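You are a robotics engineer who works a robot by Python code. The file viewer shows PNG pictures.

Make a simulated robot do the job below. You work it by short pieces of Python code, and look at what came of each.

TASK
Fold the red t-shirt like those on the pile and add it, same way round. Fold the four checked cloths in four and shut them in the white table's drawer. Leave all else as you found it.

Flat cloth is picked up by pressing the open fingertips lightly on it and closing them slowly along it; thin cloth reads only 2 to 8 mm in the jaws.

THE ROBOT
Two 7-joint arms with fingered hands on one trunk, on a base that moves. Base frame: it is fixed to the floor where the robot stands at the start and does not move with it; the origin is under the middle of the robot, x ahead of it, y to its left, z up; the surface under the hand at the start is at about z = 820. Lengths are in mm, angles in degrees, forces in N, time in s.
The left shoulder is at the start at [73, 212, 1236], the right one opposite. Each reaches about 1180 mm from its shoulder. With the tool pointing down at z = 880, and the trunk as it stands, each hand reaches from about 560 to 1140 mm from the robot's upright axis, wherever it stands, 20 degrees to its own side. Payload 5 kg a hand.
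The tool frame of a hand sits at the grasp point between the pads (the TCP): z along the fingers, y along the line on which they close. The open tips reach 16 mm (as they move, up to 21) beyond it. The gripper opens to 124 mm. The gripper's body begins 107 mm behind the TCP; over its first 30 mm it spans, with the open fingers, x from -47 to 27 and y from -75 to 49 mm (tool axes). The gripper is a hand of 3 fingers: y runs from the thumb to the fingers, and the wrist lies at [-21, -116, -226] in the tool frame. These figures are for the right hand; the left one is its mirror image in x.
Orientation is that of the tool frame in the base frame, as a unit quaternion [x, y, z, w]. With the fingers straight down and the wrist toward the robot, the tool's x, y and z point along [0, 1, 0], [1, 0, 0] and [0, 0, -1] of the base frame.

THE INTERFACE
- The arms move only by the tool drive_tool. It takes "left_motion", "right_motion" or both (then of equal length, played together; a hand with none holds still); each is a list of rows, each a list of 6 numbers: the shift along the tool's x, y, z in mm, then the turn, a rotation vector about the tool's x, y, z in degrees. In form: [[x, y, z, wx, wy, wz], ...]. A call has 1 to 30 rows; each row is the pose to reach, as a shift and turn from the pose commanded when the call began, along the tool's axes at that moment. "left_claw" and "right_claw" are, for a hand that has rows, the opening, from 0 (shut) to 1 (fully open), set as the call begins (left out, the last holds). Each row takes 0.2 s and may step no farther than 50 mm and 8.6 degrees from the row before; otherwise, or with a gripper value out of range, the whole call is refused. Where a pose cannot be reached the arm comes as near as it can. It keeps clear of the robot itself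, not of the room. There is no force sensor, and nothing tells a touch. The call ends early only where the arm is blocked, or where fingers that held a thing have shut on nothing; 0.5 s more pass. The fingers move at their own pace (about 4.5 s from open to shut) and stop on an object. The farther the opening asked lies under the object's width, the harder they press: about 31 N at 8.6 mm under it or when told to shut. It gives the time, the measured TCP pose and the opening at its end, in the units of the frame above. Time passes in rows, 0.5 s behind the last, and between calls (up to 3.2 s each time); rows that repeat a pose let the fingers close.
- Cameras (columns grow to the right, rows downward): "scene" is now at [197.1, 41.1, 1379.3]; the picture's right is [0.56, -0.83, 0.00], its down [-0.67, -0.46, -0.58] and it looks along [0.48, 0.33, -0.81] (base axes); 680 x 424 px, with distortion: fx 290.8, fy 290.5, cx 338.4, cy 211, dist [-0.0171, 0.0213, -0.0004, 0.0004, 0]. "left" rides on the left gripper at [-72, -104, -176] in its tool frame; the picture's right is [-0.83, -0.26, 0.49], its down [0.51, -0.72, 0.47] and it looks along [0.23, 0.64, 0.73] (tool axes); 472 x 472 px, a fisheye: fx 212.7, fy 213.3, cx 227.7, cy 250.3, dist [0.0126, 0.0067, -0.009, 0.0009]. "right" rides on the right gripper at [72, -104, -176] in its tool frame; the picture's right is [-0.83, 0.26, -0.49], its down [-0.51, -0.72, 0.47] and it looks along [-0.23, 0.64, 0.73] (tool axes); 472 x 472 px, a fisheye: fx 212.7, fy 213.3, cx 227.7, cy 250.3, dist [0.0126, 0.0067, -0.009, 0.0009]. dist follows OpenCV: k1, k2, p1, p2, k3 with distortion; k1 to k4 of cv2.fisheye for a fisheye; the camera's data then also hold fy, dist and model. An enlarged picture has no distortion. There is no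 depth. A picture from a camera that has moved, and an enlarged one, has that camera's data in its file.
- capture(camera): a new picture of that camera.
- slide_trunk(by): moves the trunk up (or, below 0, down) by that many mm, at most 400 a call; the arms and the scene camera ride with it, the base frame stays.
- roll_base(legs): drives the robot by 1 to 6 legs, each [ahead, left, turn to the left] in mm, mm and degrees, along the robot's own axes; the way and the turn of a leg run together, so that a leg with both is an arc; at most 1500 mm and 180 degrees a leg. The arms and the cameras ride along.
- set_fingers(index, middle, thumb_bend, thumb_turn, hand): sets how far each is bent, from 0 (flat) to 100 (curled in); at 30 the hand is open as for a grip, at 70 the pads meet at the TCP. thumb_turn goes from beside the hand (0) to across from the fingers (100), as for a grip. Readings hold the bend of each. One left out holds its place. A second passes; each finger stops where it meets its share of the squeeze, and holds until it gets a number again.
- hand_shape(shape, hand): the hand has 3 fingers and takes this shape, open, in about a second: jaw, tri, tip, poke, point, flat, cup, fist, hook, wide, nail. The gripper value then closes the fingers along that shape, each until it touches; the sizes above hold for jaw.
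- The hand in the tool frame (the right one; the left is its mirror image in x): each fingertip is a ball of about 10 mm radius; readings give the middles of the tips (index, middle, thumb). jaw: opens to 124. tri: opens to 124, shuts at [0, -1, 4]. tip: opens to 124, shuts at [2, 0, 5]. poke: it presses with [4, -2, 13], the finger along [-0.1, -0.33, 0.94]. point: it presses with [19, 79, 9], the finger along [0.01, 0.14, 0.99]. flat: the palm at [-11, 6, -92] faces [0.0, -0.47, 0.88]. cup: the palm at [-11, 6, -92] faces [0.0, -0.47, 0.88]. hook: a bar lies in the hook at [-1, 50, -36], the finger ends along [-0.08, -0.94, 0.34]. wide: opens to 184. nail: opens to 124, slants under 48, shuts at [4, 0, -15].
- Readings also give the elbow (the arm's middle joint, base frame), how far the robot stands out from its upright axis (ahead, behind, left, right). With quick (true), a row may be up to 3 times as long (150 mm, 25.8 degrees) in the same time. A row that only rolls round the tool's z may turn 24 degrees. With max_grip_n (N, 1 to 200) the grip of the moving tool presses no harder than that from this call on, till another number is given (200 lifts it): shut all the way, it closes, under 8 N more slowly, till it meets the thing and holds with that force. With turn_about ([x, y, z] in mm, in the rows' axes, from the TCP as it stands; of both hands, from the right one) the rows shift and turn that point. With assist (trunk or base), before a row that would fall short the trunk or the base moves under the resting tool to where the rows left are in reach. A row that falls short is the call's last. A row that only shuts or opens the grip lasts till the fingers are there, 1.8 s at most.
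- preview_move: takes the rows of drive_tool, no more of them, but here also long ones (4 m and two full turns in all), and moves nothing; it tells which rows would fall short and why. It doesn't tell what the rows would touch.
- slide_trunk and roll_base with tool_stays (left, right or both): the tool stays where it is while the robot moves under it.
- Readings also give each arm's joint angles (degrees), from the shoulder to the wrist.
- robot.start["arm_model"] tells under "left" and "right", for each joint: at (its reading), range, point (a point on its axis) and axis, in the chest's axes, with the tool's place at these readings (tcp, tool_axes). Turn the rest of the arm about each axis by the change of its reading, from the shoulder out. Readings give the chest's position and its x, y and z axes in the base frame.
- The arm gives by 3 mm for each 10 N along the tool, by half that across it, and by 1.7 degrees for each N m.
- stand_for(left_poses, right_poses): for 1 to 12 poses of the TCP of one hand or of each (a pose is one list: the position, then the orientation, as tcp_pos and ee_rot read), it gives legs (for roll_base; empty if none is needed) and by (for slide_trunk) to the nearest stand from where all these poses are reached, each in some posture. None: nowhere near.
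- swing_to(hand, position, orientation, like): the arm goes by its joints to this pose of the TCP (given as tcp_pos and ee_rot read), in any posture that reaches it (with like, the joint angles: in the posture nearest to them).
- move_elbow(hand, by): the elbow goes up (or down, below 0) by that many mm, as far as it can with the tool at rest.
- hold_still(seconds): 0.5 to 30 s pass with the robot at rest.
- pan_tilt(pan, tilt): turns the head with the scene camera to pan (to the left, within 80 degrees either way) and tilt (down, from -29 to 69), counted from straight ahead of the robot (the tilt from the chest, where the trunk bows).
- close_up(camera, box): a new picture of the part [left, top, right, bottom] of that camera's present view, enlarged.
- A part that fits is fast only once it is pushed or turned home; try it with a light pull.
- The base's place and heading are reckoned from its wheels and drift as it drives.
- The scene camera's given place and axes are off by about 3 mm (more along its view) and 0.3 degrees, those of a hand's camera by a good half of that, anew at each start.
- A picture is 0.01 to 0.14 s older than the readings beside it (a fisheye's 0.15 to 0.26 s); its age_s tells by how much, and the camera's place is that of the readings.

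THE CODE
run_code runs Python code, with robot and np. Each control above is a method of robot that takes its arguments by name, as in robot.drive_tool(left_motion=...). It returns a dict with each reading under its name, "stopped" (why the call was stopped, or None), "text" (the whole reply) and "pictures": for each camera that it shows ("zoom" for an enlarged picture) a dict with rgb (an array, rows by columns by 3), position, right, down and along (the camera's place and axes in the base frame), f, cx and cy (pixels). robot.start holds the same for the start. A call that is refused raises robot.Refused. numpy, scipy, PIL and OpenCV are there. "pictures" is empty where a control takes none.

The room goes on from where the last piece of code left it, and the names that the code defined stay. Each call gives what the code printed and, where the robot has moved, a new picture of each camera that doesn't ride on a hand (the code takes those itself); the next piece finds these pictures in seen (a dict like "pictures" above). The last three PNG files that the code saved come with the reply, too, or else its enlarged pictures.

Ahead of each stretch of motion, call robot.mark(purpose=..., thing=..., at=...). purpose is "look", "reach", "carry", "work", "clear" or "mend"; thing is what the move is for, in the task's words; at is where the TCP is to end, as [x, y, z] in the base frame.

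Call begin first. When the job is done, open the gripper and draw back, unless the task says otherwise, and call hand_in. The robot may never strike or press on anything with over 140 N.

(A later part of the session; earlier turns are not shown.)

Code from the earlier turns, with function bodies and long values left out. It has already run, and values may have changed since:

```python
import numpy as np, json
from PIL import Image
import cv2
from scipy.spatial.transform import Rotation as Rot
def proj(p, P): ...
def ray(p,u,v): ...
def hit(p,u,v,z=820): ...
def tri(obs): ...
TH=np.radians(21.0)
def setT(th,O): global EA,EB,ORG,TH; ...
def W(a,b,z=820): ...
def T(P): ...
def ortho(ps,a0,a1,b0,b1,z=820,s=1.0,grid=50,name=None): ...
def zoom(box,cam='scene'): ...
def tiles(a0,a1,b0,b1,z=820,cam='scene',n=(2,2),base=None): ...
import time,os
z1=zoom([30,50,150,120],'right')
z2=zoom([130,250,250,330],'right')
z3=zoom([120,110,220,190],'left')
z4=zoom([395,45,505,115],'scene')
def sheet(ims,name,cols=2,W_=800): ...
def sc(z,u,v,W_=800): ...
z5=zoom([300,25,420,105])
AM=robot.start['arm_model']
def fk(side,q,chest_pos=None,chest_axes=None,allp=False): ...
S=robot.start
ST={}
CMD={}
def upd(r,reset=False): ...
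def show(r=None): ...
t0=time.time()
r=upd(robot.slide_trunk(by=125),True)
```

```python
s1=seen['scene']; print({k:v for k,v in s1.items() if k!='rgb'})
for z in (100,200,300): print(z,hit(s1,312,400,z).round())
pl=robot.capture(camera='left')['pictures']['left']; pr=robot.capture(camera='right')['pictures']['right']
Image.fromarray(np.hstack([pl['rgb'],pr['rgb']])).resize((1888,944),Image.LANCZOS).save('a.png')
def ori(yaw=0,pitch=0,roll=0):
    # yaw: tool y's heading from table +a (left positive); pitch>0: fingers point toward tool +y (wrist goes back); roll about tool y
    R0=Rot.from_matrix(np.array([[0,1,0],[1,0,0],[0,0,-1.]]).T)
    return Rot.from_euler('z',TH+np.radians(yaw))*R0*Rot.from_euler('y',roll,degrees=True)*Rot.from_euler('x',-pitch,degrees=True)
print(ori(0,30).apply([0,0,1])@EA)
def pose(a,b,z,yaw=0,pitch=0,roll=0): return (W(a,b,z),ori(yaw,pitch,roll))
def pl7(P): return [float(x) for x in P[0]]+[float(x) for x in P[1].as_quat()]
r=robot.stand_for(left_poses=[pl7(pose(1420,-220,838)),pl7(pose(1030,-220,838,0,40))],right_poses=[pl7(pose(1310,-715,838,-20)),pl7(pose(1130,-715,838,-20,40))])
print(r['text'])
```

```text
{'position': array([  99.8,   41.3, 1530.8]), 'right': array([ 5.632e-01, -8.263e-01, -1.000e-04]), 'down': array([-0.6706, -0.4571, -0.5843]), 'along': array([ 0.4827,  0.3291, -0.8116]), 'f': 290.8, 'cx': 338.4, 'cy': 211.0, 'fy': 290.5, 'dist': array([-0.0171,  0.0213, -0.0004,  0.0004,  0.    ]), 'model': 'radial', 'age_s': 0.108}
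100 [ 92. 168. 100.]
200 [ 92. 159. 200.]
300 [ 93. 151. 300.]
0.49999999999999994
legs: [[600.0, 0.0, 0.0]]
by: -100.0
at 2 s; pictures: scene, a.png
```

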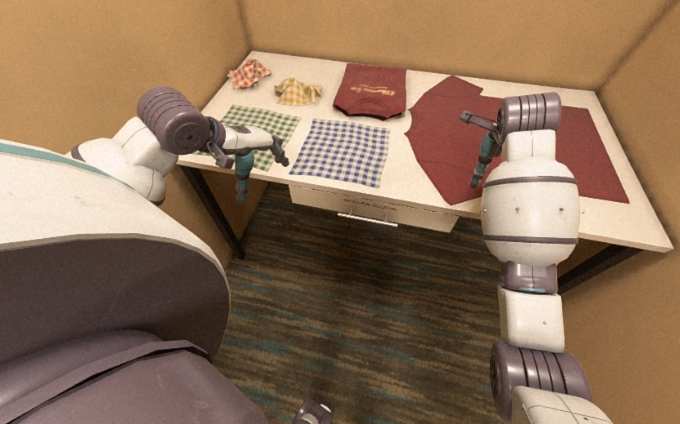

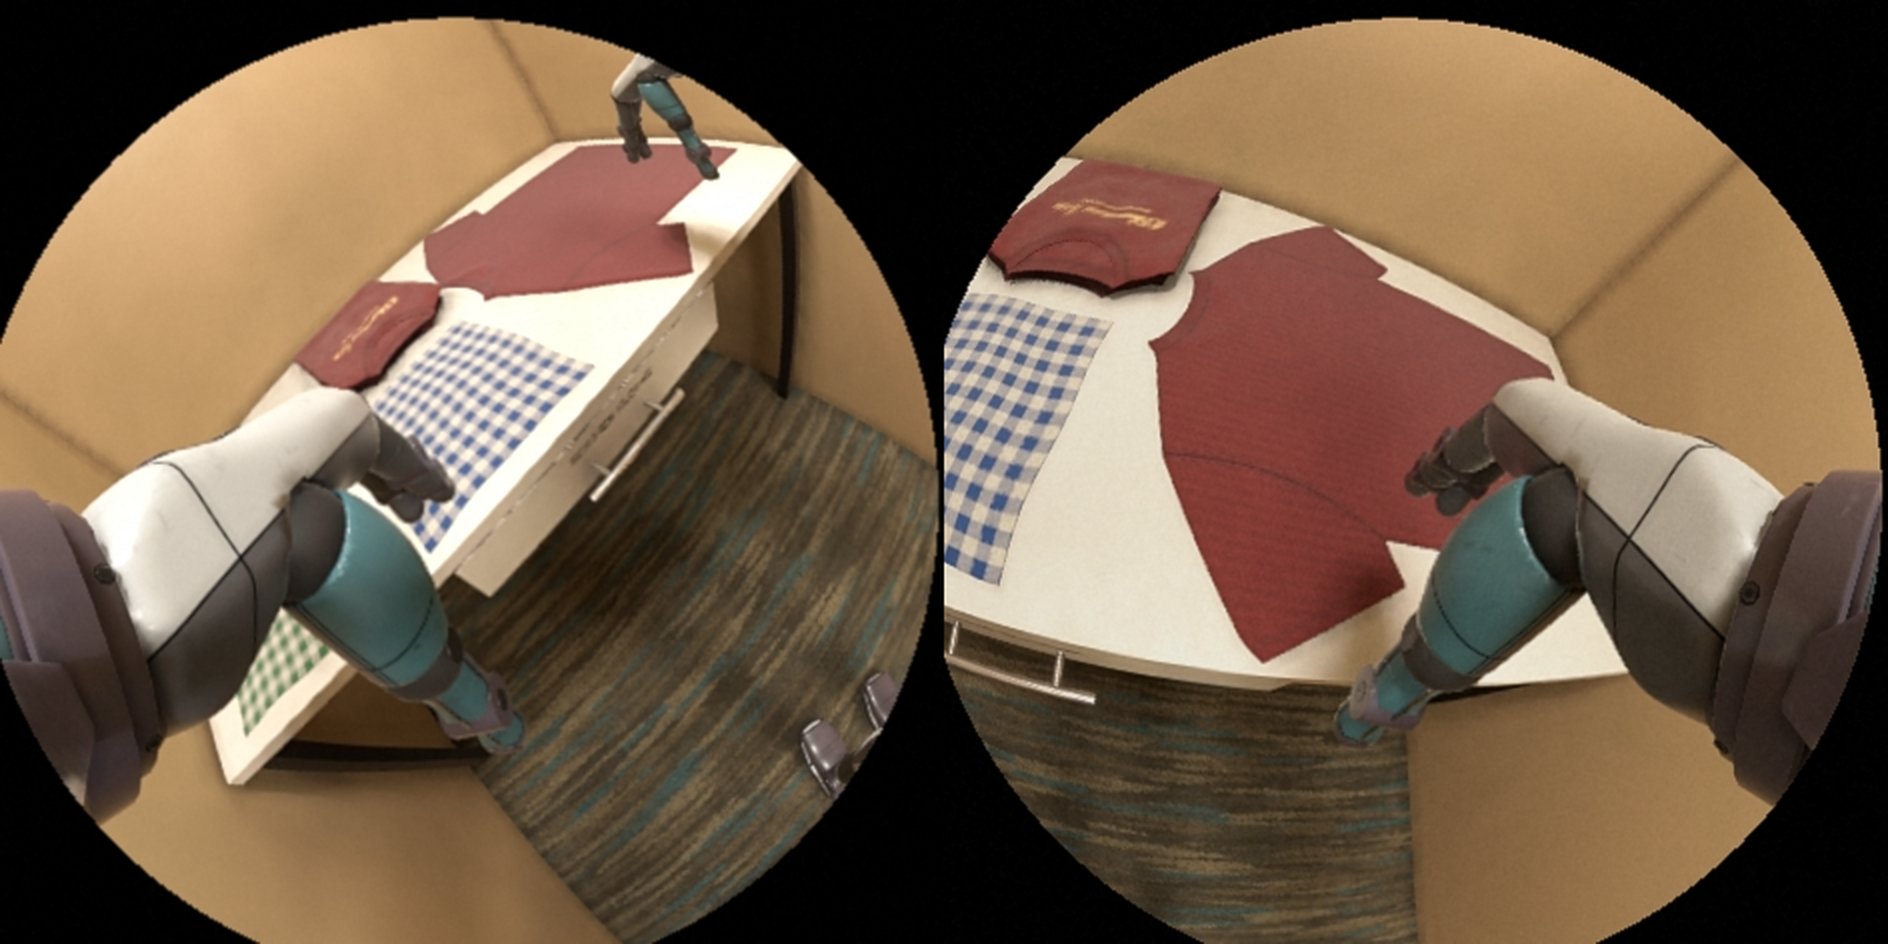

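```python
def leg_to(a,b,hd):
    x,y,h=ST['robot x, y, heading']; h=np.radians(h)
    d=W(a,b,0)[:2]-np.array([x,y]); th=TH+np.radians(hd)-h
    d=np.array([[np.cos(h),np.sin(h)],[-np.sin(h),np.cos(h)]])@d
    if abs(th)>1e-4:
        V=np.array([[np.sin(th),-(1-np.cos(th))],[1-np.cos(th),np.sin(th)]])/th; d=np.linalg.solve(V,d)
    return [float(d[0]),float(d[1]),float(np.degrees(th))]
lg=leg_to(440,-320,-10); print(lg)
r=upd(robot.roll_base(legs=[lg]),True); show(r)
r=upd(robot.pan_tilt(pan=5,tilt=56),True); show(r)
```

```text
[510.241818275947, -190.21422569727991, 10.9]
left tcp [ 915.    66.1 1014.2] err [0. 0. 0.] rot err [0. 0. 0.] gap 123.5 elb [ 424.  253. 1065.] q [-19.8, 43.5, 33.8, 138.0, 48.8, -79.6, 14.0]
    tips [[-9.4, 70.8, 3.7], [15.9, 72.3, 5.3], [0.2, -71.4, 2.3]] bend [30.0, 30.0, 30.0, 97.0]
right tcp [1208.8 -418.4  991.6] err [0. 0. 0.] rot err [0. 0. 0.] gap 123.9 elb [ 726. -555. 1002.] q [44.4, -0.9, -26.1, 91.6, -1.2, -90.2, 26.0]
    tips [[8.7, 71.4, 3.8], [-15.6, 71.6, 4.6], [0.4, -72.6, 2.7]] bend [30.0, 30.0, 30.0, 97.0]
t 5.9 base [ 452. -313.] -9.7 out [860.0, 260.0, 640.0, 280.0] chest [ 439. -314. 1375.] trunk [-555.0, 8.0] head [34.3, 54.2]
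left tcp [ 915.1   65.9 1014.2] err [0. 0. 0.] rot err [0. 0. 0.] gap 123.5 elb [ 424.  253. 1065.] q [-19.8, 43.5, 33.8, 138.0, 48.8, -79.6, 14.0]
    tips [[-9.4, 70.8, 3.7], [15.9, 72.3, 5.3], [0.2, -71.4, 2.3]] bend [30.0, 30.0, 30.0, 97.0]
right tcp [1209.1 -418.4  991.5] err [0. 0. 0.] rot err [0. 0. 0.] gap 123.9 elb [ 726. -555. 1002.] q [44.4, -0.9, -26.1, 91.6, -1.2, -90.2, 26.0]
    tips [[8.7, 71.4, 3.8], [-15.6, 71.6, 4.6], [0.4, -72.6, 2.7]] bend [30.0, 30.0, 30.0, 97.0]
t 7.3 base [ 452. -313.] -9.7 out [860.0, 260.0, 640.0, 280.0] chest [ 439. -314. 1375.] trunk [-555.0, 8.0] head [4.9, 55.9]
at 7 s; pictures: scene
```

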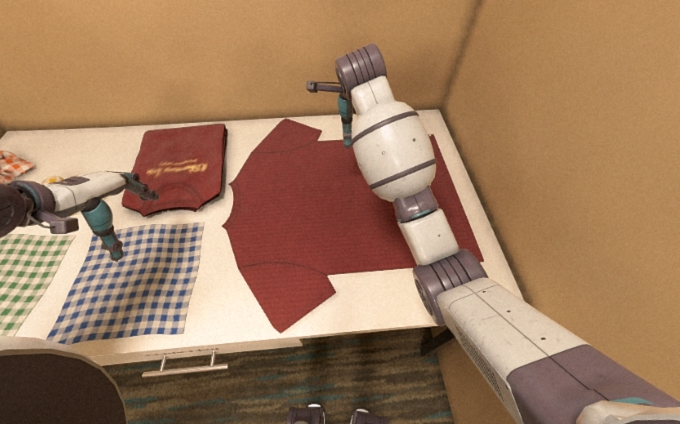

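```python
ps1=tiles(680,1500,-830,330,n=(2,3))
ortho(ps1,640,1560,-880,340,s=1.3,grid=50,name='a.png');
s2=ps1[0]
print('corner',[T(hit(s2,u,v,z)).round() for (u,v,z) in [(445,107,820),(437,350,0),(452,420,0)]])
# wall corner line (vertical): intersect bearings from two stands
def bearing(p,u,v):
    w=ray(p,u,v); return T(p['position'])[:2], np.array([w@EA,w@EB])
o1,d1=bearing(s1,637,45); o2,d2=bearing(s2,463,50)
t=np.linalg.solve(np.array([d1,-d2]).T,o2-o1); print('wall corner',o1+t[0]*d1, d1/np.linalg.norm(d1), d2/np.linalg.norm(d2))
print('toes',hit(s2,308,405,100).round(),T(hit(s2,308,405,100)).round())
```

```text
corner [array([1487., -826.,  820.]), array([ 742., -820.,    0.]), array([ 469., -808.,    0.])]
wall corner [1449.34505253 -799.09148957] [ 0.85832196 -0.51311151] [ 0.88443687 -0.46665986]
toes [609.  15. 100.] [ 574. -205.  100.]
at 7 s; pictures: a.png
```

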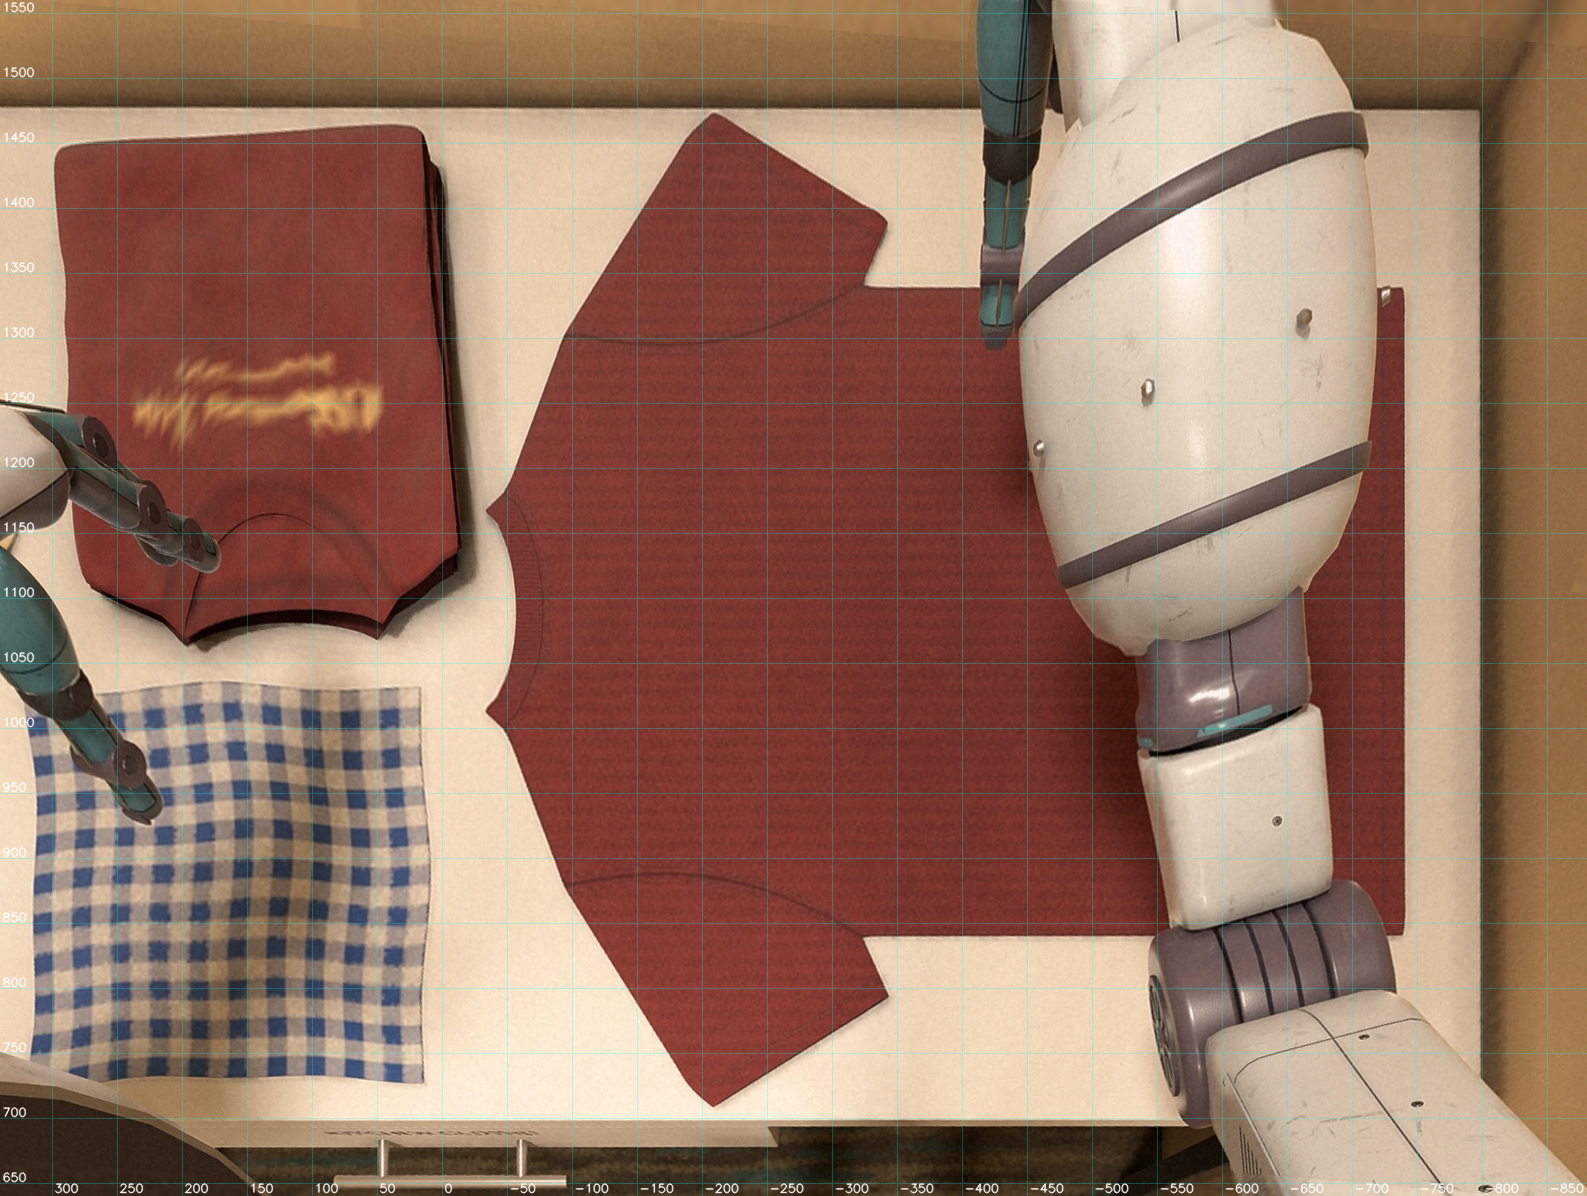

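```python
from scipy.interpolate import CubicSpline, PchipInterpolator
from scipy.spatial.transform import Slerp
def dense(wps,N=400):
    P=np.array([w[0] for w in wps]); Rs=Rot.concatenate([w[1] for w in wps])
    d=np.linalg.norm(np.diff(P,axis=0),axis=1); da=np.array([np.degrees((Rs[i].inv()*Rs[i+1]).magnitude()) for i in range(len(wps)-1)])
    return P,Rs,np.maximum(np.maximum(d,da*4),1e-3)
def plan(L=None,R=None,step=38,astep=7.0,n=None,ease=True,start=None):
    # waypoint lists (equal length if both); smooth through them, both hands in step
    sides={k:[(start or CMD)[k]]+list(v) for k,v in(('left',L),('right',R)) if v is not None}
    D={k:dense(v) for k,v in sides.items()}
    seg=np.max([D[k][2] for k in D],axis=0); u=np.concatenate([[0],np.cumsum(seg)]); u/=u[-1]
    F={k:(PchipInterpolator(u,D[k][0]@np.array([EA,EB,[0,0,1]]).T),Slerp(u,D[k][1])) for k in D}
    M=np.array([EA,EB,[0,0,1]])
    for m in ([n] if n else range(1,200)):
        s=np.arange(m+1)/m
        if ease and m>3: s=s-0.55*np.sin(2*np.pi*s)/(2*np.pi)
        s=np.clip(s,0,1); out={}; ok=True
        for k in F:
            P=F[k][0](s)@M; Rr=F[k][1](s)
            if np.linalg.norm(np.diff(P,axis=0),axis=1).max()>step or np.degrees((Rr[:-1].inv()*Rr[1:]).magnitude()).max()>astep: ok=False
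            out[k]=[(P[i],Rr[i]) for i in range(1,m+1)]
        if ok or n: return out
def rows_of(side,poses):
    p0,R0=CMD[side]
    return [[float(x) for x in np.concatenate([R0.inv().apply(p-p0),np.degrees((R0.inv()*Rr).as_rotvec())])] for p,Rr in poses]
def ikstep(side,q,P,Rr,cp,ca,it=8):
    q=np.array(q,float); rg=np.array(AM[side]['range'])
    for i in range(it):
        tcp,Rt,pts,axs=fk(side,q,cp,ca,True)
        e=np.concatenate([(P-tcp)/300,Rot.from_matrix(Rr.as_matrix()@Rt.T).as_rotvec()])
        J=np.vstack([np.cross(axs,tcp-pts).T/300,axs.T])
        q=np.clip(q+np.degrees(J.T@np.linalg.solve(J@J.T+1e-4*np.eye(6),e)),rg[:,0],rg[:,1])
        if np.linalg.norm(e)<1e-3: break
    return q,np.linalg.norm(e)*300,pts
def sim(pl,q0=None,every=4,verbose=True):
    res={}
    for k,poses in pl.items():
        q=(q0 or {}).get(k,ST[k+'_joint angles']); E=[]
        for i,(P,Rr) in enumerate(poses):
            q,e,pts=ikstep(k,q,P,Rr,ST['chest position'],ST['chest axes']); E.append(T(pts[3]))
            if verbose and (i%every==every-1 or i==len(poses)-1): print('  ',k,i,'tcp',T(P).round(),'elb',T(pts[3]).round(),'wr',T(pts[5]).round(),'q',q.round(),'e',round(e,1))
        res[k]=q
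    return res
def prev(pl):
    n=len(next(iter(pl.values()))); idx=np.unique(np.linspace(0,n-1,min(n,30)).round().astype(int))
    r=robot.preview_move(**{k+'_motion':rows_of(k,[v[i] for i in idx]) for k,v in pl.items()})
    print('preview:',' / '.join(l for l in r['text'].split('\n') if 'fingertips' not in l)); return r
def run(pl,lc=None,rc=None,quiet=False,**kw):
    n=len(next(iter(pl.values()))); k_=int(np.ceil(n/30)); cuts=np.linspace(0,n,k_+1).round().astype(int)
    for i,j in zip(cuts[:-1],cuts[1:]):
        a={k+'_motion':rows_of(k,v[i:j]) for k,v in pl.items()}
        if i==0:
            if lc is not None: a['left_claw']=float(lc)
            if rc is not None: a['right_claw']=float(rc)
        r=upd(robot.drive_tool(**a,**kw))
        if r['stopped']:
            print('STOPPED',r['text'][:900]); upd(r,True); break
        for k,v in pl.items(): CMD[k]=v[j-1]
    if not quiet: show()
    return r
def mark(p,t,at): robot.mark(purpose=p,thing=t,at=[float(x) for x in (at[0] if isinstance(at,tuple) else at)])
pl_=plan(L=[pose(1330,-170,930,-3),pose(1405,-218,862,0)],R=[pose(1285,-660,915,-14),pose(1303,-708,862,-15)])
print(len(pl_['left'])); sim(pl_); prev(pl_);
```

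```text
24
   left 3 tcp [ 969.   37. 1013.] elb [ 492.  261. 1067.] wr [ 856.   76. 1238.] q [-10.  48.  23. 134.  45. -80.  20.] e 0.0
   left 7 tcp [1062.  -14. 1004.] elb [ 601.  240. 1061.] wr [ 949.   23. 1229.] q [ 10.  49.   3. 124.  39. -82.  26.] e 0.0
   left 11 tcp [1186.  -84.  979.] elb [ 717.  155. 1038.] wr [1072.  -52. 1205.] q [ 31.  40. -14. 107.  30. -82.  26.] e 0.0
   left 15 tcp [1299. -151.  942.] elb [ 801.   60. 1043.] wr [1185. -123. 1168.] q [ 44.  29. -22.  87.  23. -76.  24.] e 0.0
   left 19 tcp [1370. -195.  900.] elb [ 847.  -10. 1062.] wr [1255. -171. 1126.] q [ 51.  21. -25.  69.  18. -68.  24.] e 0.0
   left 23 tcp [1405. -218.  862.] elb [ 870.  -53. 1078.] wr [1289. -197. 1087.] q [ 56.  16. -27.  55.  16. -61.  24.] e 0.0
   right 3 tcp [1217. -448.  990.] elb [ 728. -570. 1005.] wr [1098. -450. 1215.] q [ 45.   1. -24.  91.   0. -89.  25.] e 0.1
   right 7 tcp [1233. -501.  982.] elb [ 729. -595. 1010.] wr [1114. -500. 1207.] q [ 46.   3. -22.  88.   3. -87.  23.] e 0.2
   right 11 tcp [1256. -573.  959.] elb [ 730. -626. 1018.] wr [1137. -569. 1184.] q [ 47.   7. -19.  82.   6. -81.  20.] e 0.0
   right 15 tcp [1278. -641.  926.] elb [ 735. -650. 1030.] wr [1161. -635. 1151.] q [ 48.   9. -16.  74.   8. -75.  17.] e 0.0
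   right 19 tcp [1294. -685.  891.] elb [ 741. -662. 1040.] wr [1177. -677. 1117.] q [ 50.  11. -15.  66.   9. -68.  15.] e 0.2
   right 23 tcp [1303. -708.  862.] elb [ 746. -666. 1046.] wr [1186. -699. 1087.] q [ 51.  11. -15.  60.  10. -64.  13.] e 0.1
preview: every row is in reach
at 7 s; pictures: scene
```

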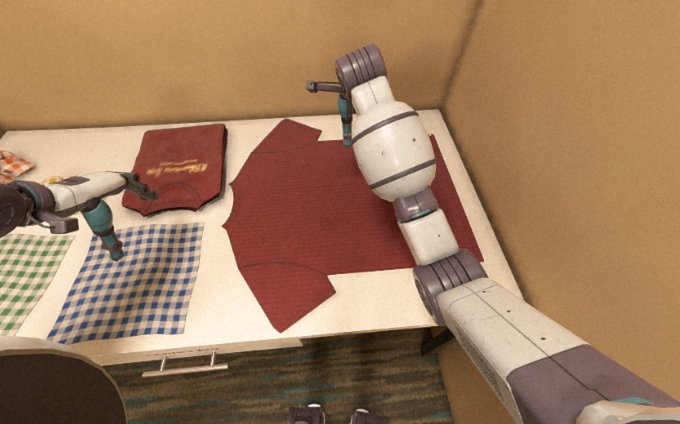

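```python
mark('reach','red t-shirt',pose(1412,-218,840))
t0=time.time()
r=run({k:v[:14] for k,v in pl_.items()},lc=0.38,rc=0.38); print(time.time()-t0)
sim({k:v[14:] for k,v in pl_.items()},every=10);
```

```text
left tcp [1246.  -119.7  961. ] err [-0.5 -0.1 -0.2] rot err [ 0.1 -0.1  0.2] gap 47.5 elb [ 763.  102. 1034.] q [37.9, 33.4, -18.1, 97.0, 26.0, -79.9, 24.1]
    tips [[-8.5, 33.0, 4.7], [15.4, 33.0, 4.9], [-1.2, -33.7, 2.5]] bend [55.0, 55.0, 54.0, 100.0]
right tcp [1267.7 -610.6  941.6] err [ 0.2 -1.7 -0.9] rot err [-0.2 -0.2 -0.1] gap 47.1 elb [ 733. -705. 1052.] q [51.4, 16.9, -30.4, 78.2, 16.3, -75.9, 28.2]
    tips [[7.5, 33.7, 4.9], [-15.7, 32.8, 5.1], [0.5, -33.5, 2.6]] bend [55.0, 55.0, 55.0, 100.0]
t 11.3 base [ 452. -313.] -9.7 out [940.0, 260.0, 560.0, 430.0] chest [ 439. -314. 1375.] trunk [-555.0, 8.0] head [4.9, 55.9]
3.452892541885376
   left 9 tcp [1405. -218.  862.] elb [ 870.  -55. 1077.] wr [1289. -197. 1087.] q [ 55.  16. -26.  55.  15. -61.  24.] e 0.0
   right 9 tcp [1303. -708.  862.] elb [ 743. -713. 1068.] wr [1186. -699. 1087.] q [ 54.  18. -29.  60.  19. -62.  22.] e 0.1
at 11 s; pictures: scene
```

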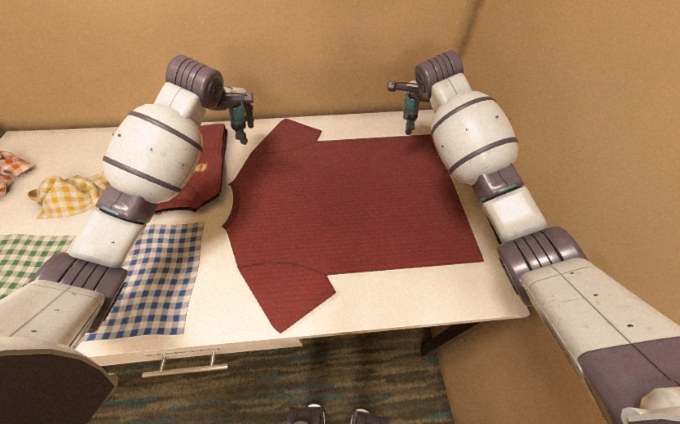

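```python
def swivel(side,q=None):
    tcp,Rt,pts,axs=fk(side,q if q is not None else ST[side+'_joint angles'],ST['chest position'],ST['chest axes'],True)
    s,e,w=pts[1],pts[3],pts[5]; n=(w-s)/np.linalg.norm(w-s); d=np.array([0,0,-1.]); d-=n*(d@n); d/=np.linalg.norm(d)
    o=np.cross(n,d)*(1 if side=='left' else -1); v=e-s
    return np.degrees(np.arctan2(v@o,v@d))
print(swivel('left'),swivel('right'))
r=upd(robot.roll_base(legs=[leg_to(455,-215,-10)],tool_stays='both'),True); show(r)
print(swivel('left'),swivel('right'))
pl_=plan(L=[pose(1350,-185,915,-2),pose(1405,-218,862,0)],R=[pose(1290,-675,900,-16),pose(1303,-708,862,-18)])
sim(pl_,every=20); prev(pl_);
```

```text
39.30972174872878 33.21096122636563
left tcp [1247.1 -118.8  960.9] err [0. 0. 0.] rot err [0. 0. 0.] gap 47.5 elb [ 791.  141. 1022.] q [40.9, 26.4, -23.2, 97.1, 19.1, -83.4, 29.1]
    tips [[-8.5, 33.0, 4.7], [15.4, 33.0, 4.9], [-1.2, -33.7, 2.5]] bend [55.0, 55.0, 54.0, 100.0]
right tcp [1268.  -609.8  941.6] err [0. 0. 0.] rot err [0. 0. 0.] gap 47.1 elb [ 720. -649. 1066.] q [51.8, 22.4, -27.4, 75.2, 22.0, -72.3, 22.2]
    tips [[7.5, 33.7, 4.9], [-15.7, 32.8, 5.1], [0.5, -33.5, 2.6]] bend [55.0, 55.0, 55.0, 100.0]
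t 14.6 base [ 454. -214.] -9.7 out [950.0, 260.0, 500.0, 470.0] chest [ 444. -215. 1375.] trunk [-555.0, 8.0] head [4.9, 55.9]
35.36707171607649 35.615987012239664
   left 8 tcp [1405. -218.  862.] elb [ 885.  -15. 1085.] wr [1289. -197. 1087.] q [ 58.  10. -29.  52.  10. -62.  30.] e 0.0
   right 8 tcp [1303. -708.  862.] elb [ 746. -645. 1089.] wr [1186. -693. 1087.] q [ 56.  21. -26.  53.  23. -58.  17.] e 0.1
preview: every row is in reach
at 15 s; pictures: scene
```

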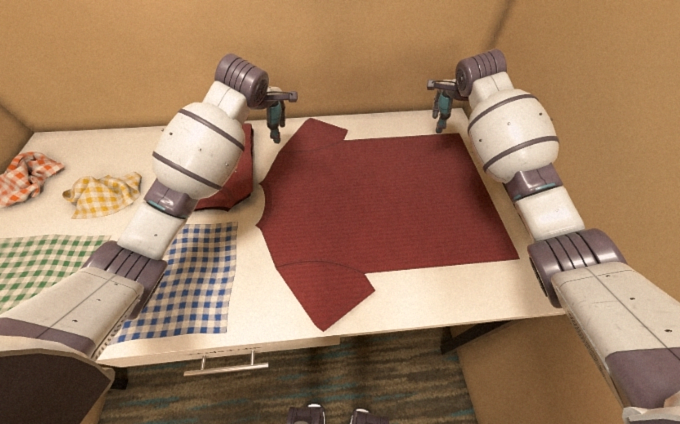

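```python
def swv(side,pts):
    s,e,w=pts[1],pts[3],pts[5]; n=(w-s)/np.linalg.norm(w-s); d=np.array([0,0,-1.]); d-=n*(d@n); d/=np.linalg.norm(d)
    o=np.cross(n,d)*(1 if side=='left' else -1); v=e-s
    return np.degrees(np.arctan2(v@o,v@d))
def ikstep(side,q,P,Rr,cp,ca,it=10,sw=35):
    q=np.array(q,float); rg=np.array(AM[side]['range'])
    for i in range(it):
        tcp,Rt,pts,axs=fk(side,q,cp,ca,True)
        e=np.concatenate([(P-tcp)/300,Rot.from_matrix(Rr.as_matrix()@Rt.T).as_rotvec()])
        J=np.vstack([np.cross(axs,tcp-pts).T/300,axs.T])
        dq=np.degrees(J.T@np.linalg.solve(J@J.T+1e-4*np.eye(6),e))
        nv=np.linalg.svd(J)[2][-1]; s_=swv(side,pts); g=swv(side,fk(side,q+nv*0.5,cp,ca,True)[2])-s_
        if abs(g)>1e-3 and i<it-3: dq+=nv*np.clip((sw-s_)/g*0.5,-6,6)
        q=np.clip(q+np.clip(dq,-25,25),rg[:,0],rg[:,1])
    tcp,Rt,pts,axs=fk(side,q,cp,ca,True)
    return q,np.linalg.norm(np.concatenate([(P-tcp),300*Rot.from_matrix(Rr.as_matrix()@Rt.T).as_rotvec()])),pts
def tipsW(side):
    return np.array(ST[side+'_tcp_pos'])+Rot.from_quat(ST[side+'_ee_rot']).apply(ST[side+'_fingertips'])
def cap(c): return robot.capture(camera=c)['pictures'][c]
def handview(side,z=820,half=110,s=3.5,ctr=None):
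    p=cap(side); c=T(ST[side+'_tcp_pos']) if ctr is None else ctr
    ps=tiles(c[0]-half,c[0]+half,c[1]-half,c[1]+half,z=z,cam=side,n=(1,1),base=p)
    ortho(ps,c[0]-half,c[0]+half,c[1]-half,c[1]+half,z=z,s=s,grid=20,name='/tmp/h.png')
    im=np.array(Image.open('/tmp/h.png'))
    for t in tipsW(side):
        t=T(t); cv2.circle(im,(int((c[1]+half-t[1])*s),int((c[0]+half-t[0])*s)),int(10*s),(0,255,0),1,cv2.LINE_AA)
    return im,ps[-1]
r=run(pl_)
a1,a2=handview('left'); b1,b2=handview('right'); sheet([a1,b1,a2,b2],'a.png')
```

```text
left tcp [1403.9 -218.1  862.6] err [-1.1 -0.1  0.6] rot err [ 0.  -0.2 -0. ] gap 47.5 elb [ 884.  -17. 1083.] q [57.5, 9.4, -28.5, 52.3, 9.8, -61.8, 29.8]
    tips [[-8.5, 33.0, 4.7], [15.4, 33.0, 4.9], [-1.2, -33.7, 2.5]] bend [55.0, 55.0, 54.0, 100.0]
right tcp [1303.4 -707.   863.1] err [0.4 1.  1.1] rot err [ 0.2  0.2 -0.2] gap 47.1 elb [ 747. -643. 1089.] q [56.1, 20.9, -25.6, 53.2, 22.9, -58.2, 16.4]
    tips [[7.5, 33.7, 4.9], [-15.7, 32.8, 5.1], [0.5, -33.5, 2.6]] bend [55.0, 55.0, 55.0, 100.0]
t 17.5 base [ 454. -214.] -9.7 out [1010.0, 260.0, 360.0, 460.0] chest [ 444. -215. 1375.] trunk [-555.0, 8.0] head [4.9, 55.9]
at 18 s; pictures: scene, h.png, a.png
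```

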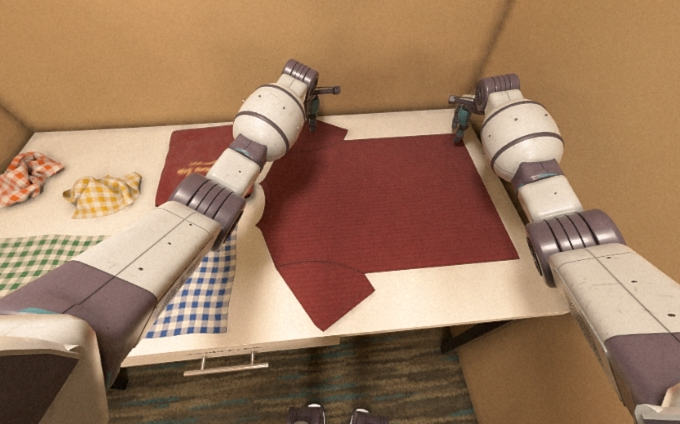

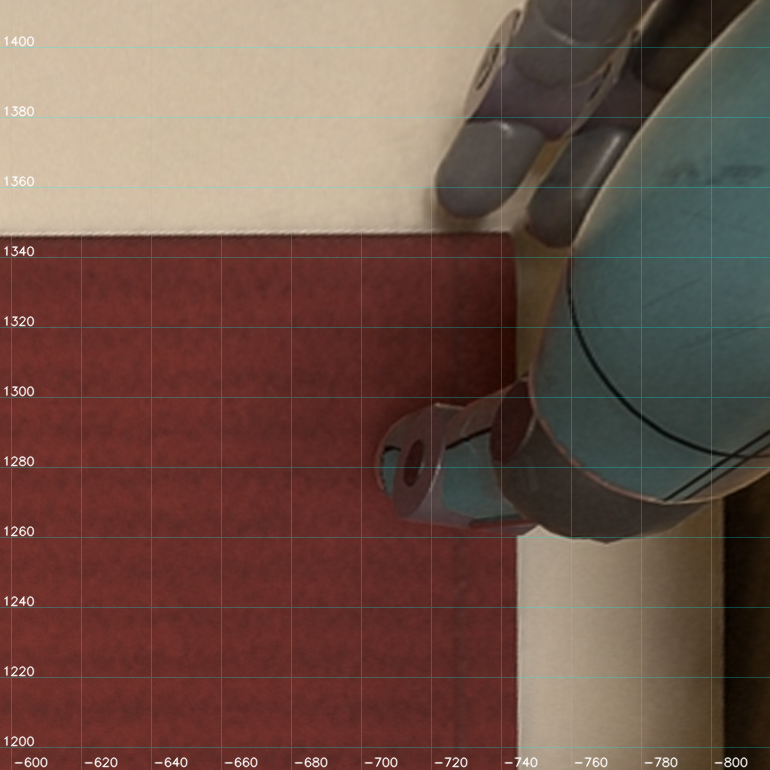

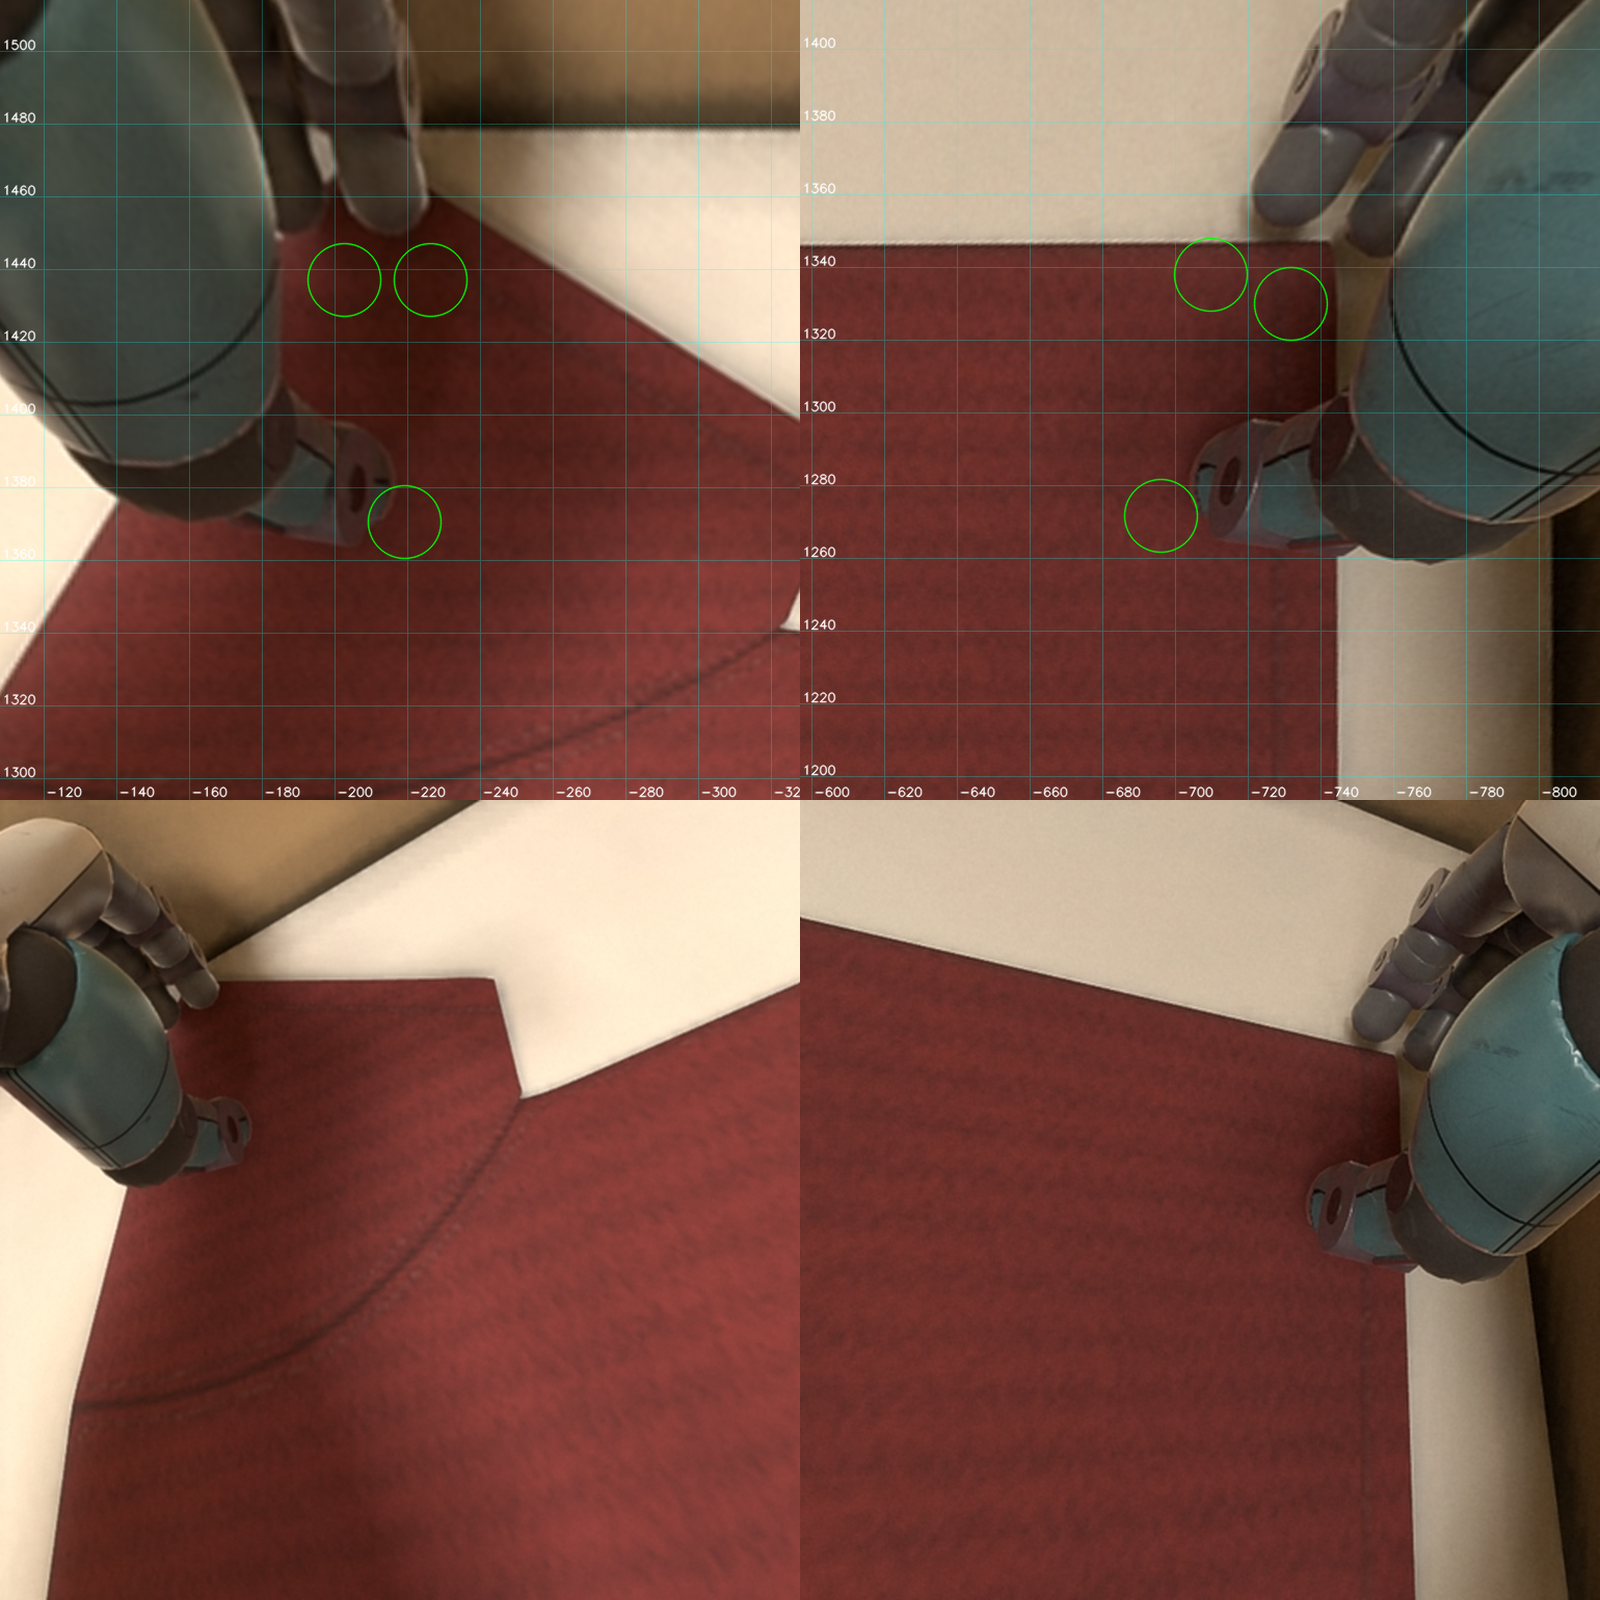

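```python
def gridon(out,a1,b1,s,grid):
    out=out.copy(); ov=out.copy(); H,Wd=out.shape[:2]; a0=a1-H/s; b0=b1-Wd/s
    As=range(int(np.ceil(a0/grid)*grid),int(a1)+1,grid); Bs=range(int(np.ceil(b0/grid)*grid),int(b1)+1,grid)
    for a in As: y=int(round((a1-a)*s)); cv2.line(ov,(0,y),(Wd,y),(0,255,255),1)
    for b in Bs: x=int(round((b1-b)*s)); cv2.line(ov,(x,0),(x,H),(0,255,255),1)
    out=cv2.addWeighted(out,0.78,ov,0.22,0)
    for a in As: y=int(round((a1-a)*s)); cv2.putText(out,str(a),(2,y-2),0,0.42,(255,255,255),1,cv2.LINE_AA)
    for b in Bs: x=int(round((b1-b)*s)); cv2.putText(out,str(b),(x+2,H-4),0,0.42,(255,255,255),1,cv2.LINE_AA)
    return out
def handview(side,z=820,half=110,s=3.5,ctr=None):
    p=cap(side); c=T(ST[side+'_tcp_pos']) if ctr is None else ctr
    ps=tiles(c[0]-half,c[0]+half,c[1]-half,c[1]+half,z=z,cam=side,n=(1,1),base=p)
    im=gridon(ortho(ps,c[0]-half,c[0]+half,c[1]-half,c[1]+half,z=z,s=s,grid=0),c[0]+half,c[1]+half,s,20)
    for t in tipsW(side):
        t=T(t); cv2.circle(im,(int((c[1]+half-t[1])*s),int((c[0]+half-t[0])*s)),int(10*s),(0,255,0),1,cv2.LINE_AA)
    return im,ps[-1]
def tipzoom(side,hw=55):
    p=cap(side); u,v=proj(p,np.array(ST[side+'_tcp_pos'])); return zoom([max(u-hw,0),max(v-hw,0),min(u+hw,472),min(v+hw,472)],side)
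r=run(plan(L=[pose(1412,-217,836,0,2)],R=[pose(1306,-710,836,-18,2)],n=4))
```

```text
left tcp [1410.7 -217.8  838.6] err [-1.3 -0.8  2.6] rot err [ 0.3  0.1 -0. ] gap 47.5 elb [ 882.  -24. 1082.] q [57.4, 8.6, -28.9, 48.4, 8.1, -56.7, 30.5]
    tips [[-8.5, 33.0, 4.7], [15.4, 33.0, 4.9], [-1.2, -33.7, 2.5]] bend [55.0, 55.0, 54.0, 100.0]
right tcp [1305.1 -708.6  839.8] err [-0.9  1.4  3.8] rot err [ 0.2 -0.1  0.2] gap 47.1 elb [ 744. -637. 1082.] q [55.0, 20.2, -25.7, 51.2, 21.3, -53.7, 17.1]
    tips [[7.5, 33.7, 4.9], [-15.7, 32.8, 5.1], [0.5, -33.5, 2.6]] bend [55.0, 55.0, 54.0, 100.0]
t 18.8 base [ 454. -214.] -9.7 out [1020.0, 260.0, 350.0, 450.0] chest [ 442. -214. 1375.] trunk [-555.0, 8.0] head [4.9, 55.9]
at 19 s; pictures: scene
```

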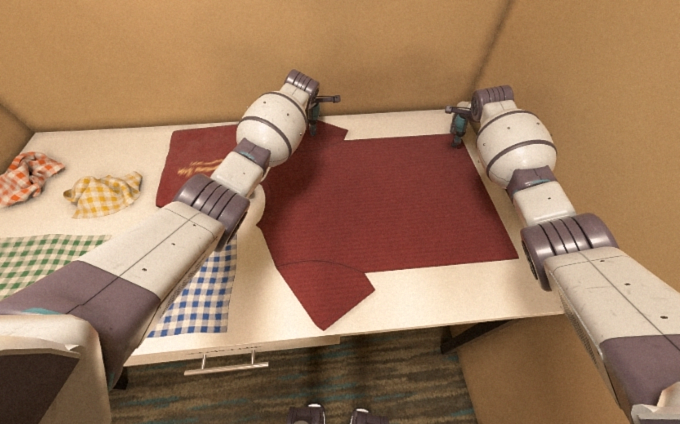

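```python
def pinch_rows(side,gap,keep='thumb',n=None,dz=0,frac=1.0):
    p,Rr=CMD[side]; y=Rr.apply([0,1,0]); y[2]=0; y/=np.linalg.norm(y)
    tot=(gap-4)/2*frac*{'thumb':-1,'fingers':1,None:0}[keep]; m=max(1,int(round((gap-4)/5.5))); n=n or m+3
    return [(p+y*tot*min(1,(i+1)/m)+np.array([0,0,dz*min(1,(i+1)/m)]),Rr) for i in range(n)]
r=run({'left':pinch_rows('left',47,dz=-0.5),'right':pinch_rows('right',47)},lc=0,rc=0)
a1,a2=handview('left'); b1,b2=handview('right'); sheet([a1,b1,tipzoom('left'),tipzoom('right')],'a.png')
```

```text
left tcp [1389.6 -218.1  838.8] err [-0.9 -1.1  3.3] rot err [-0.  -0.1  0.1] gap 0.0 elb [ 865.   -9. 1060.] q [53.9, 10.0, -28.7, 55.4, 7.3, -59.6, 31.8]
    tips [[-8.4, -0.4, 4.2], [17.3, 4.1, 4.6], [1.8, -8.6, 3.8]] bend [71.0, 71.0, 70.0, 100.0]
right tcp [1285.2 -701.7  839.8] err [-0.3  1.7  3.8] rot err [0.1 0.1 0.2] gap 0.0 elb [ 720. -646. 1064.] q [51.6, 21.8, -25.2, 57.8, 20.7, -56.1, 19.2]
    tips [[10.6, 3.0, 5.1], [-15.4, 4.6, 5.0], [-0.4, -11.3, 4.1]] bend [70.0, 71.0, 70.0, 100.0]
t 21.6 base [ 454. -214.] -9.7 out [980.0, 260.0, 360.0, 460.0] chest [ 442. -214. 1375.] trunk [-555.0, 8.0] head [4.9, 55.9]
at 22 s; pictures: scene, a.png
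```

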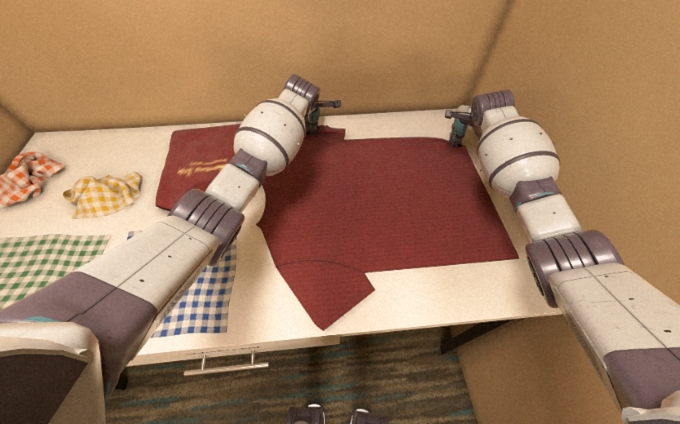

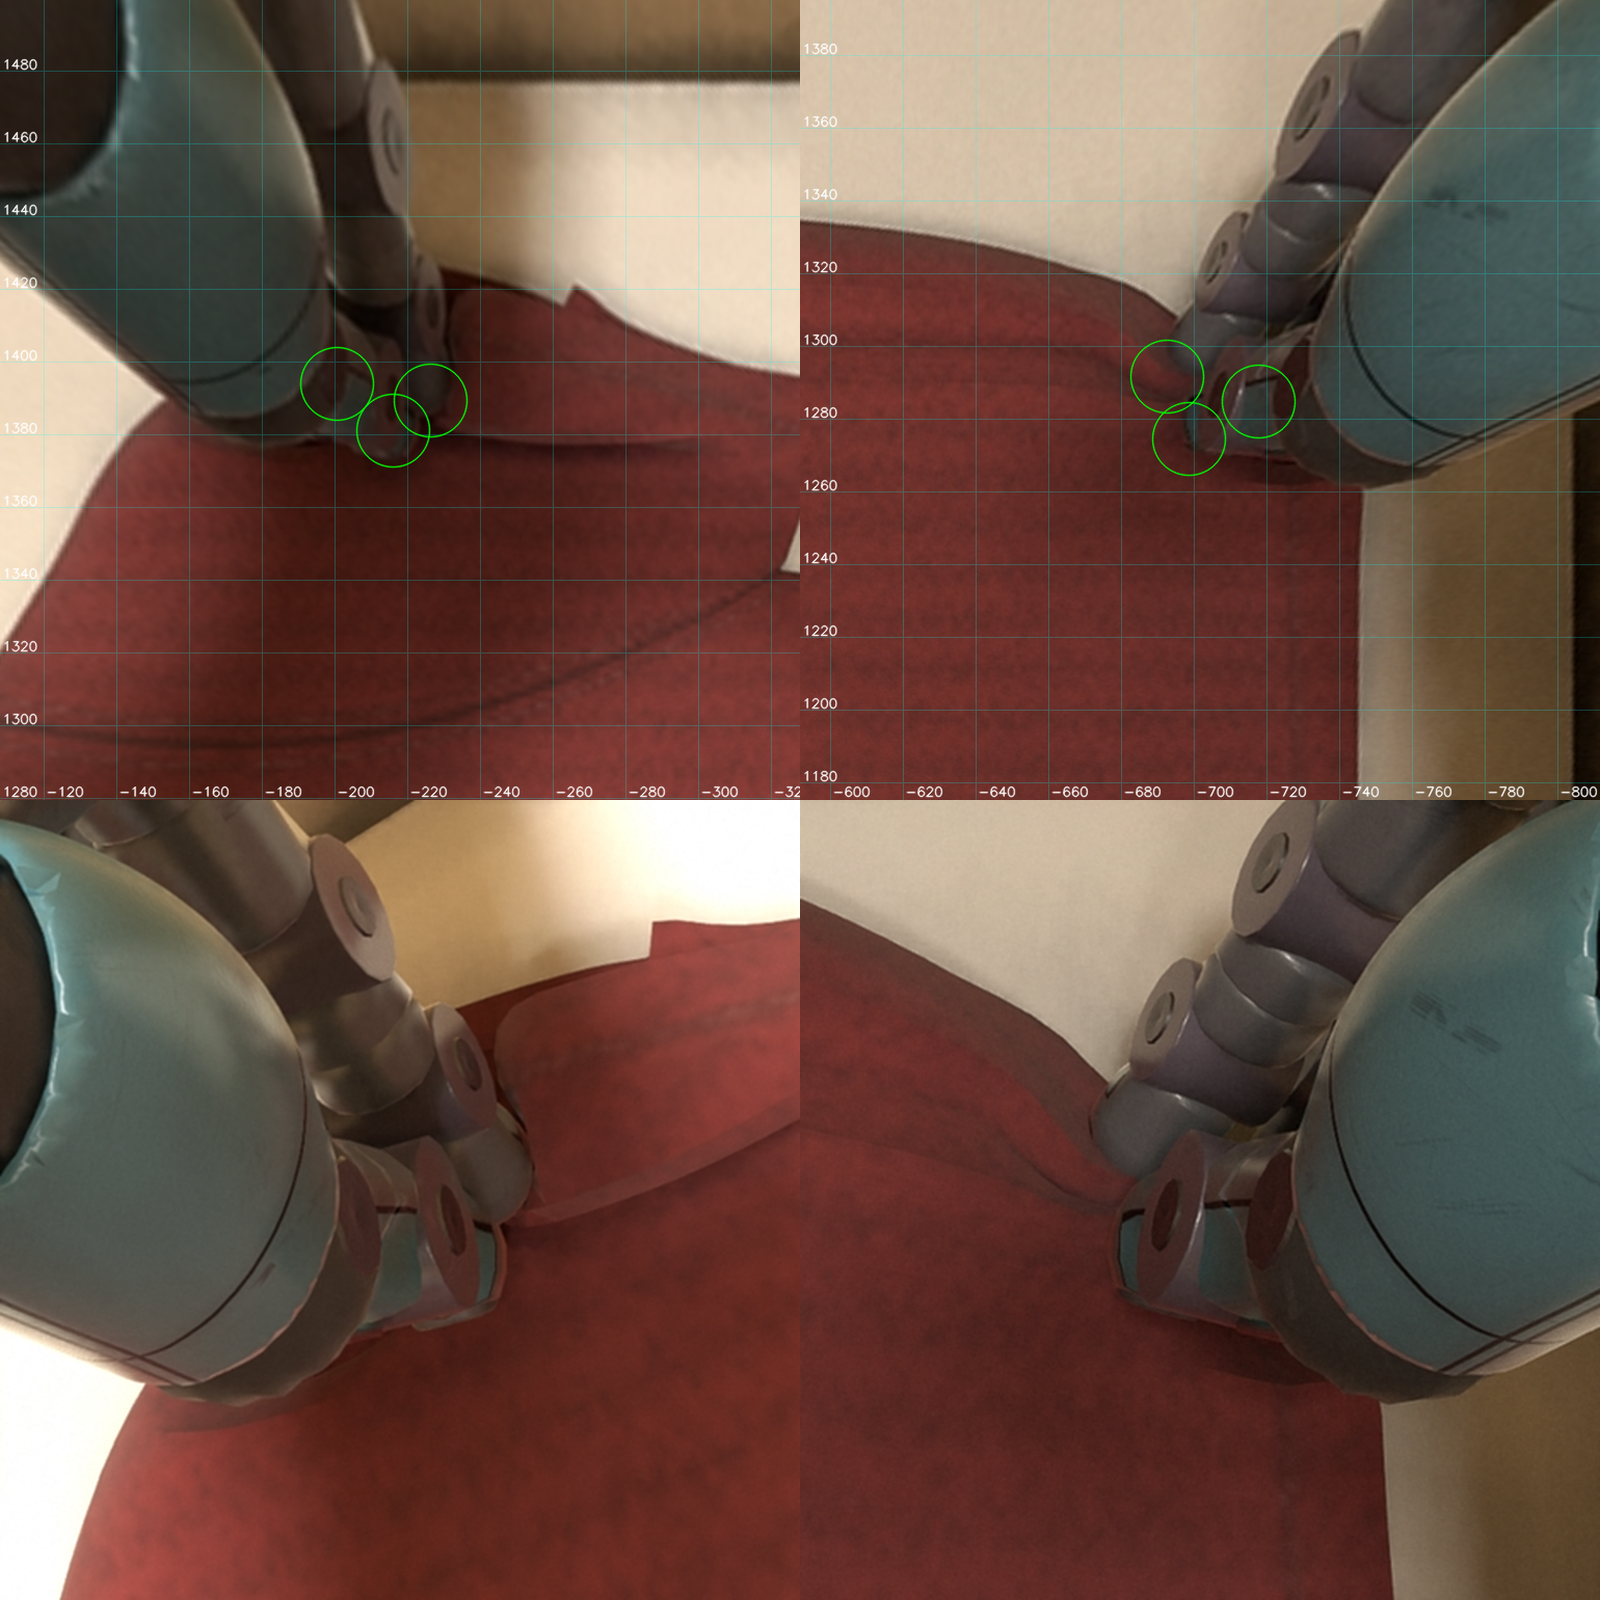

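```python
mark('work','red t-shirt',pose(1070,-217,850))
pl_=plan(L=[pose(1370,-217,875,0,5),pose(1310,-217,940,0,12),pose(1235,-216,975,0,20)],R=[pose(1280,-705,855,-17,5),pose(1260,-707,882,-15,12),pose(1228,-708,897,-13,20)],step=25)
print(len(pl_['left']))
r=run(pl_)
sheet([cap('left'),cap('right'),tipzoom('left',80),tipzoom('right',80)],'a.png',W_=700)
```

```text
14
left tcp [1234.9 -215.2  975. ] err [-0.1  0.8  0. ] rot err [ 0.3 -0.2 -0. ] gap 0.0 elb [757.  94. 979.] q [35.7, 20.0, -29.8, 104.6, -6.3, -74.4, 43.1]
    tips [[-8.4, -0.4, 4.2], [16.5, 3.4, 4.8], [2.6, -6.5, 3.7]] bend [71.0, 71.0, 70.0, 100.0]
right tcp [1228.5 -706.5  897.9] err [0.5 1.5 0.9] rot err [ 0.1  0.1 -0.1] gap 0.0 elb [ 602. -699. 1018.] q [36.4, 31.2, -21.1, 83.7, 17.1, -46.5, 23.9]
    tips [[9.5, 2.3, 5.0], [-15.4, 4.6, 5.0], [-1.0, -11.4, 4.2]] bend [70.0, 71.0, 70.0, 100.0]
t 24.9 base [ 454. -214.] -9.7 out [890.0, 260.0, 440.0, 540.0] chest [ 444. -215. 1375.] trunk [-555.0, 8.0] head [4.9, 55.9]
at 25 s; pictures: scene, a.png
```

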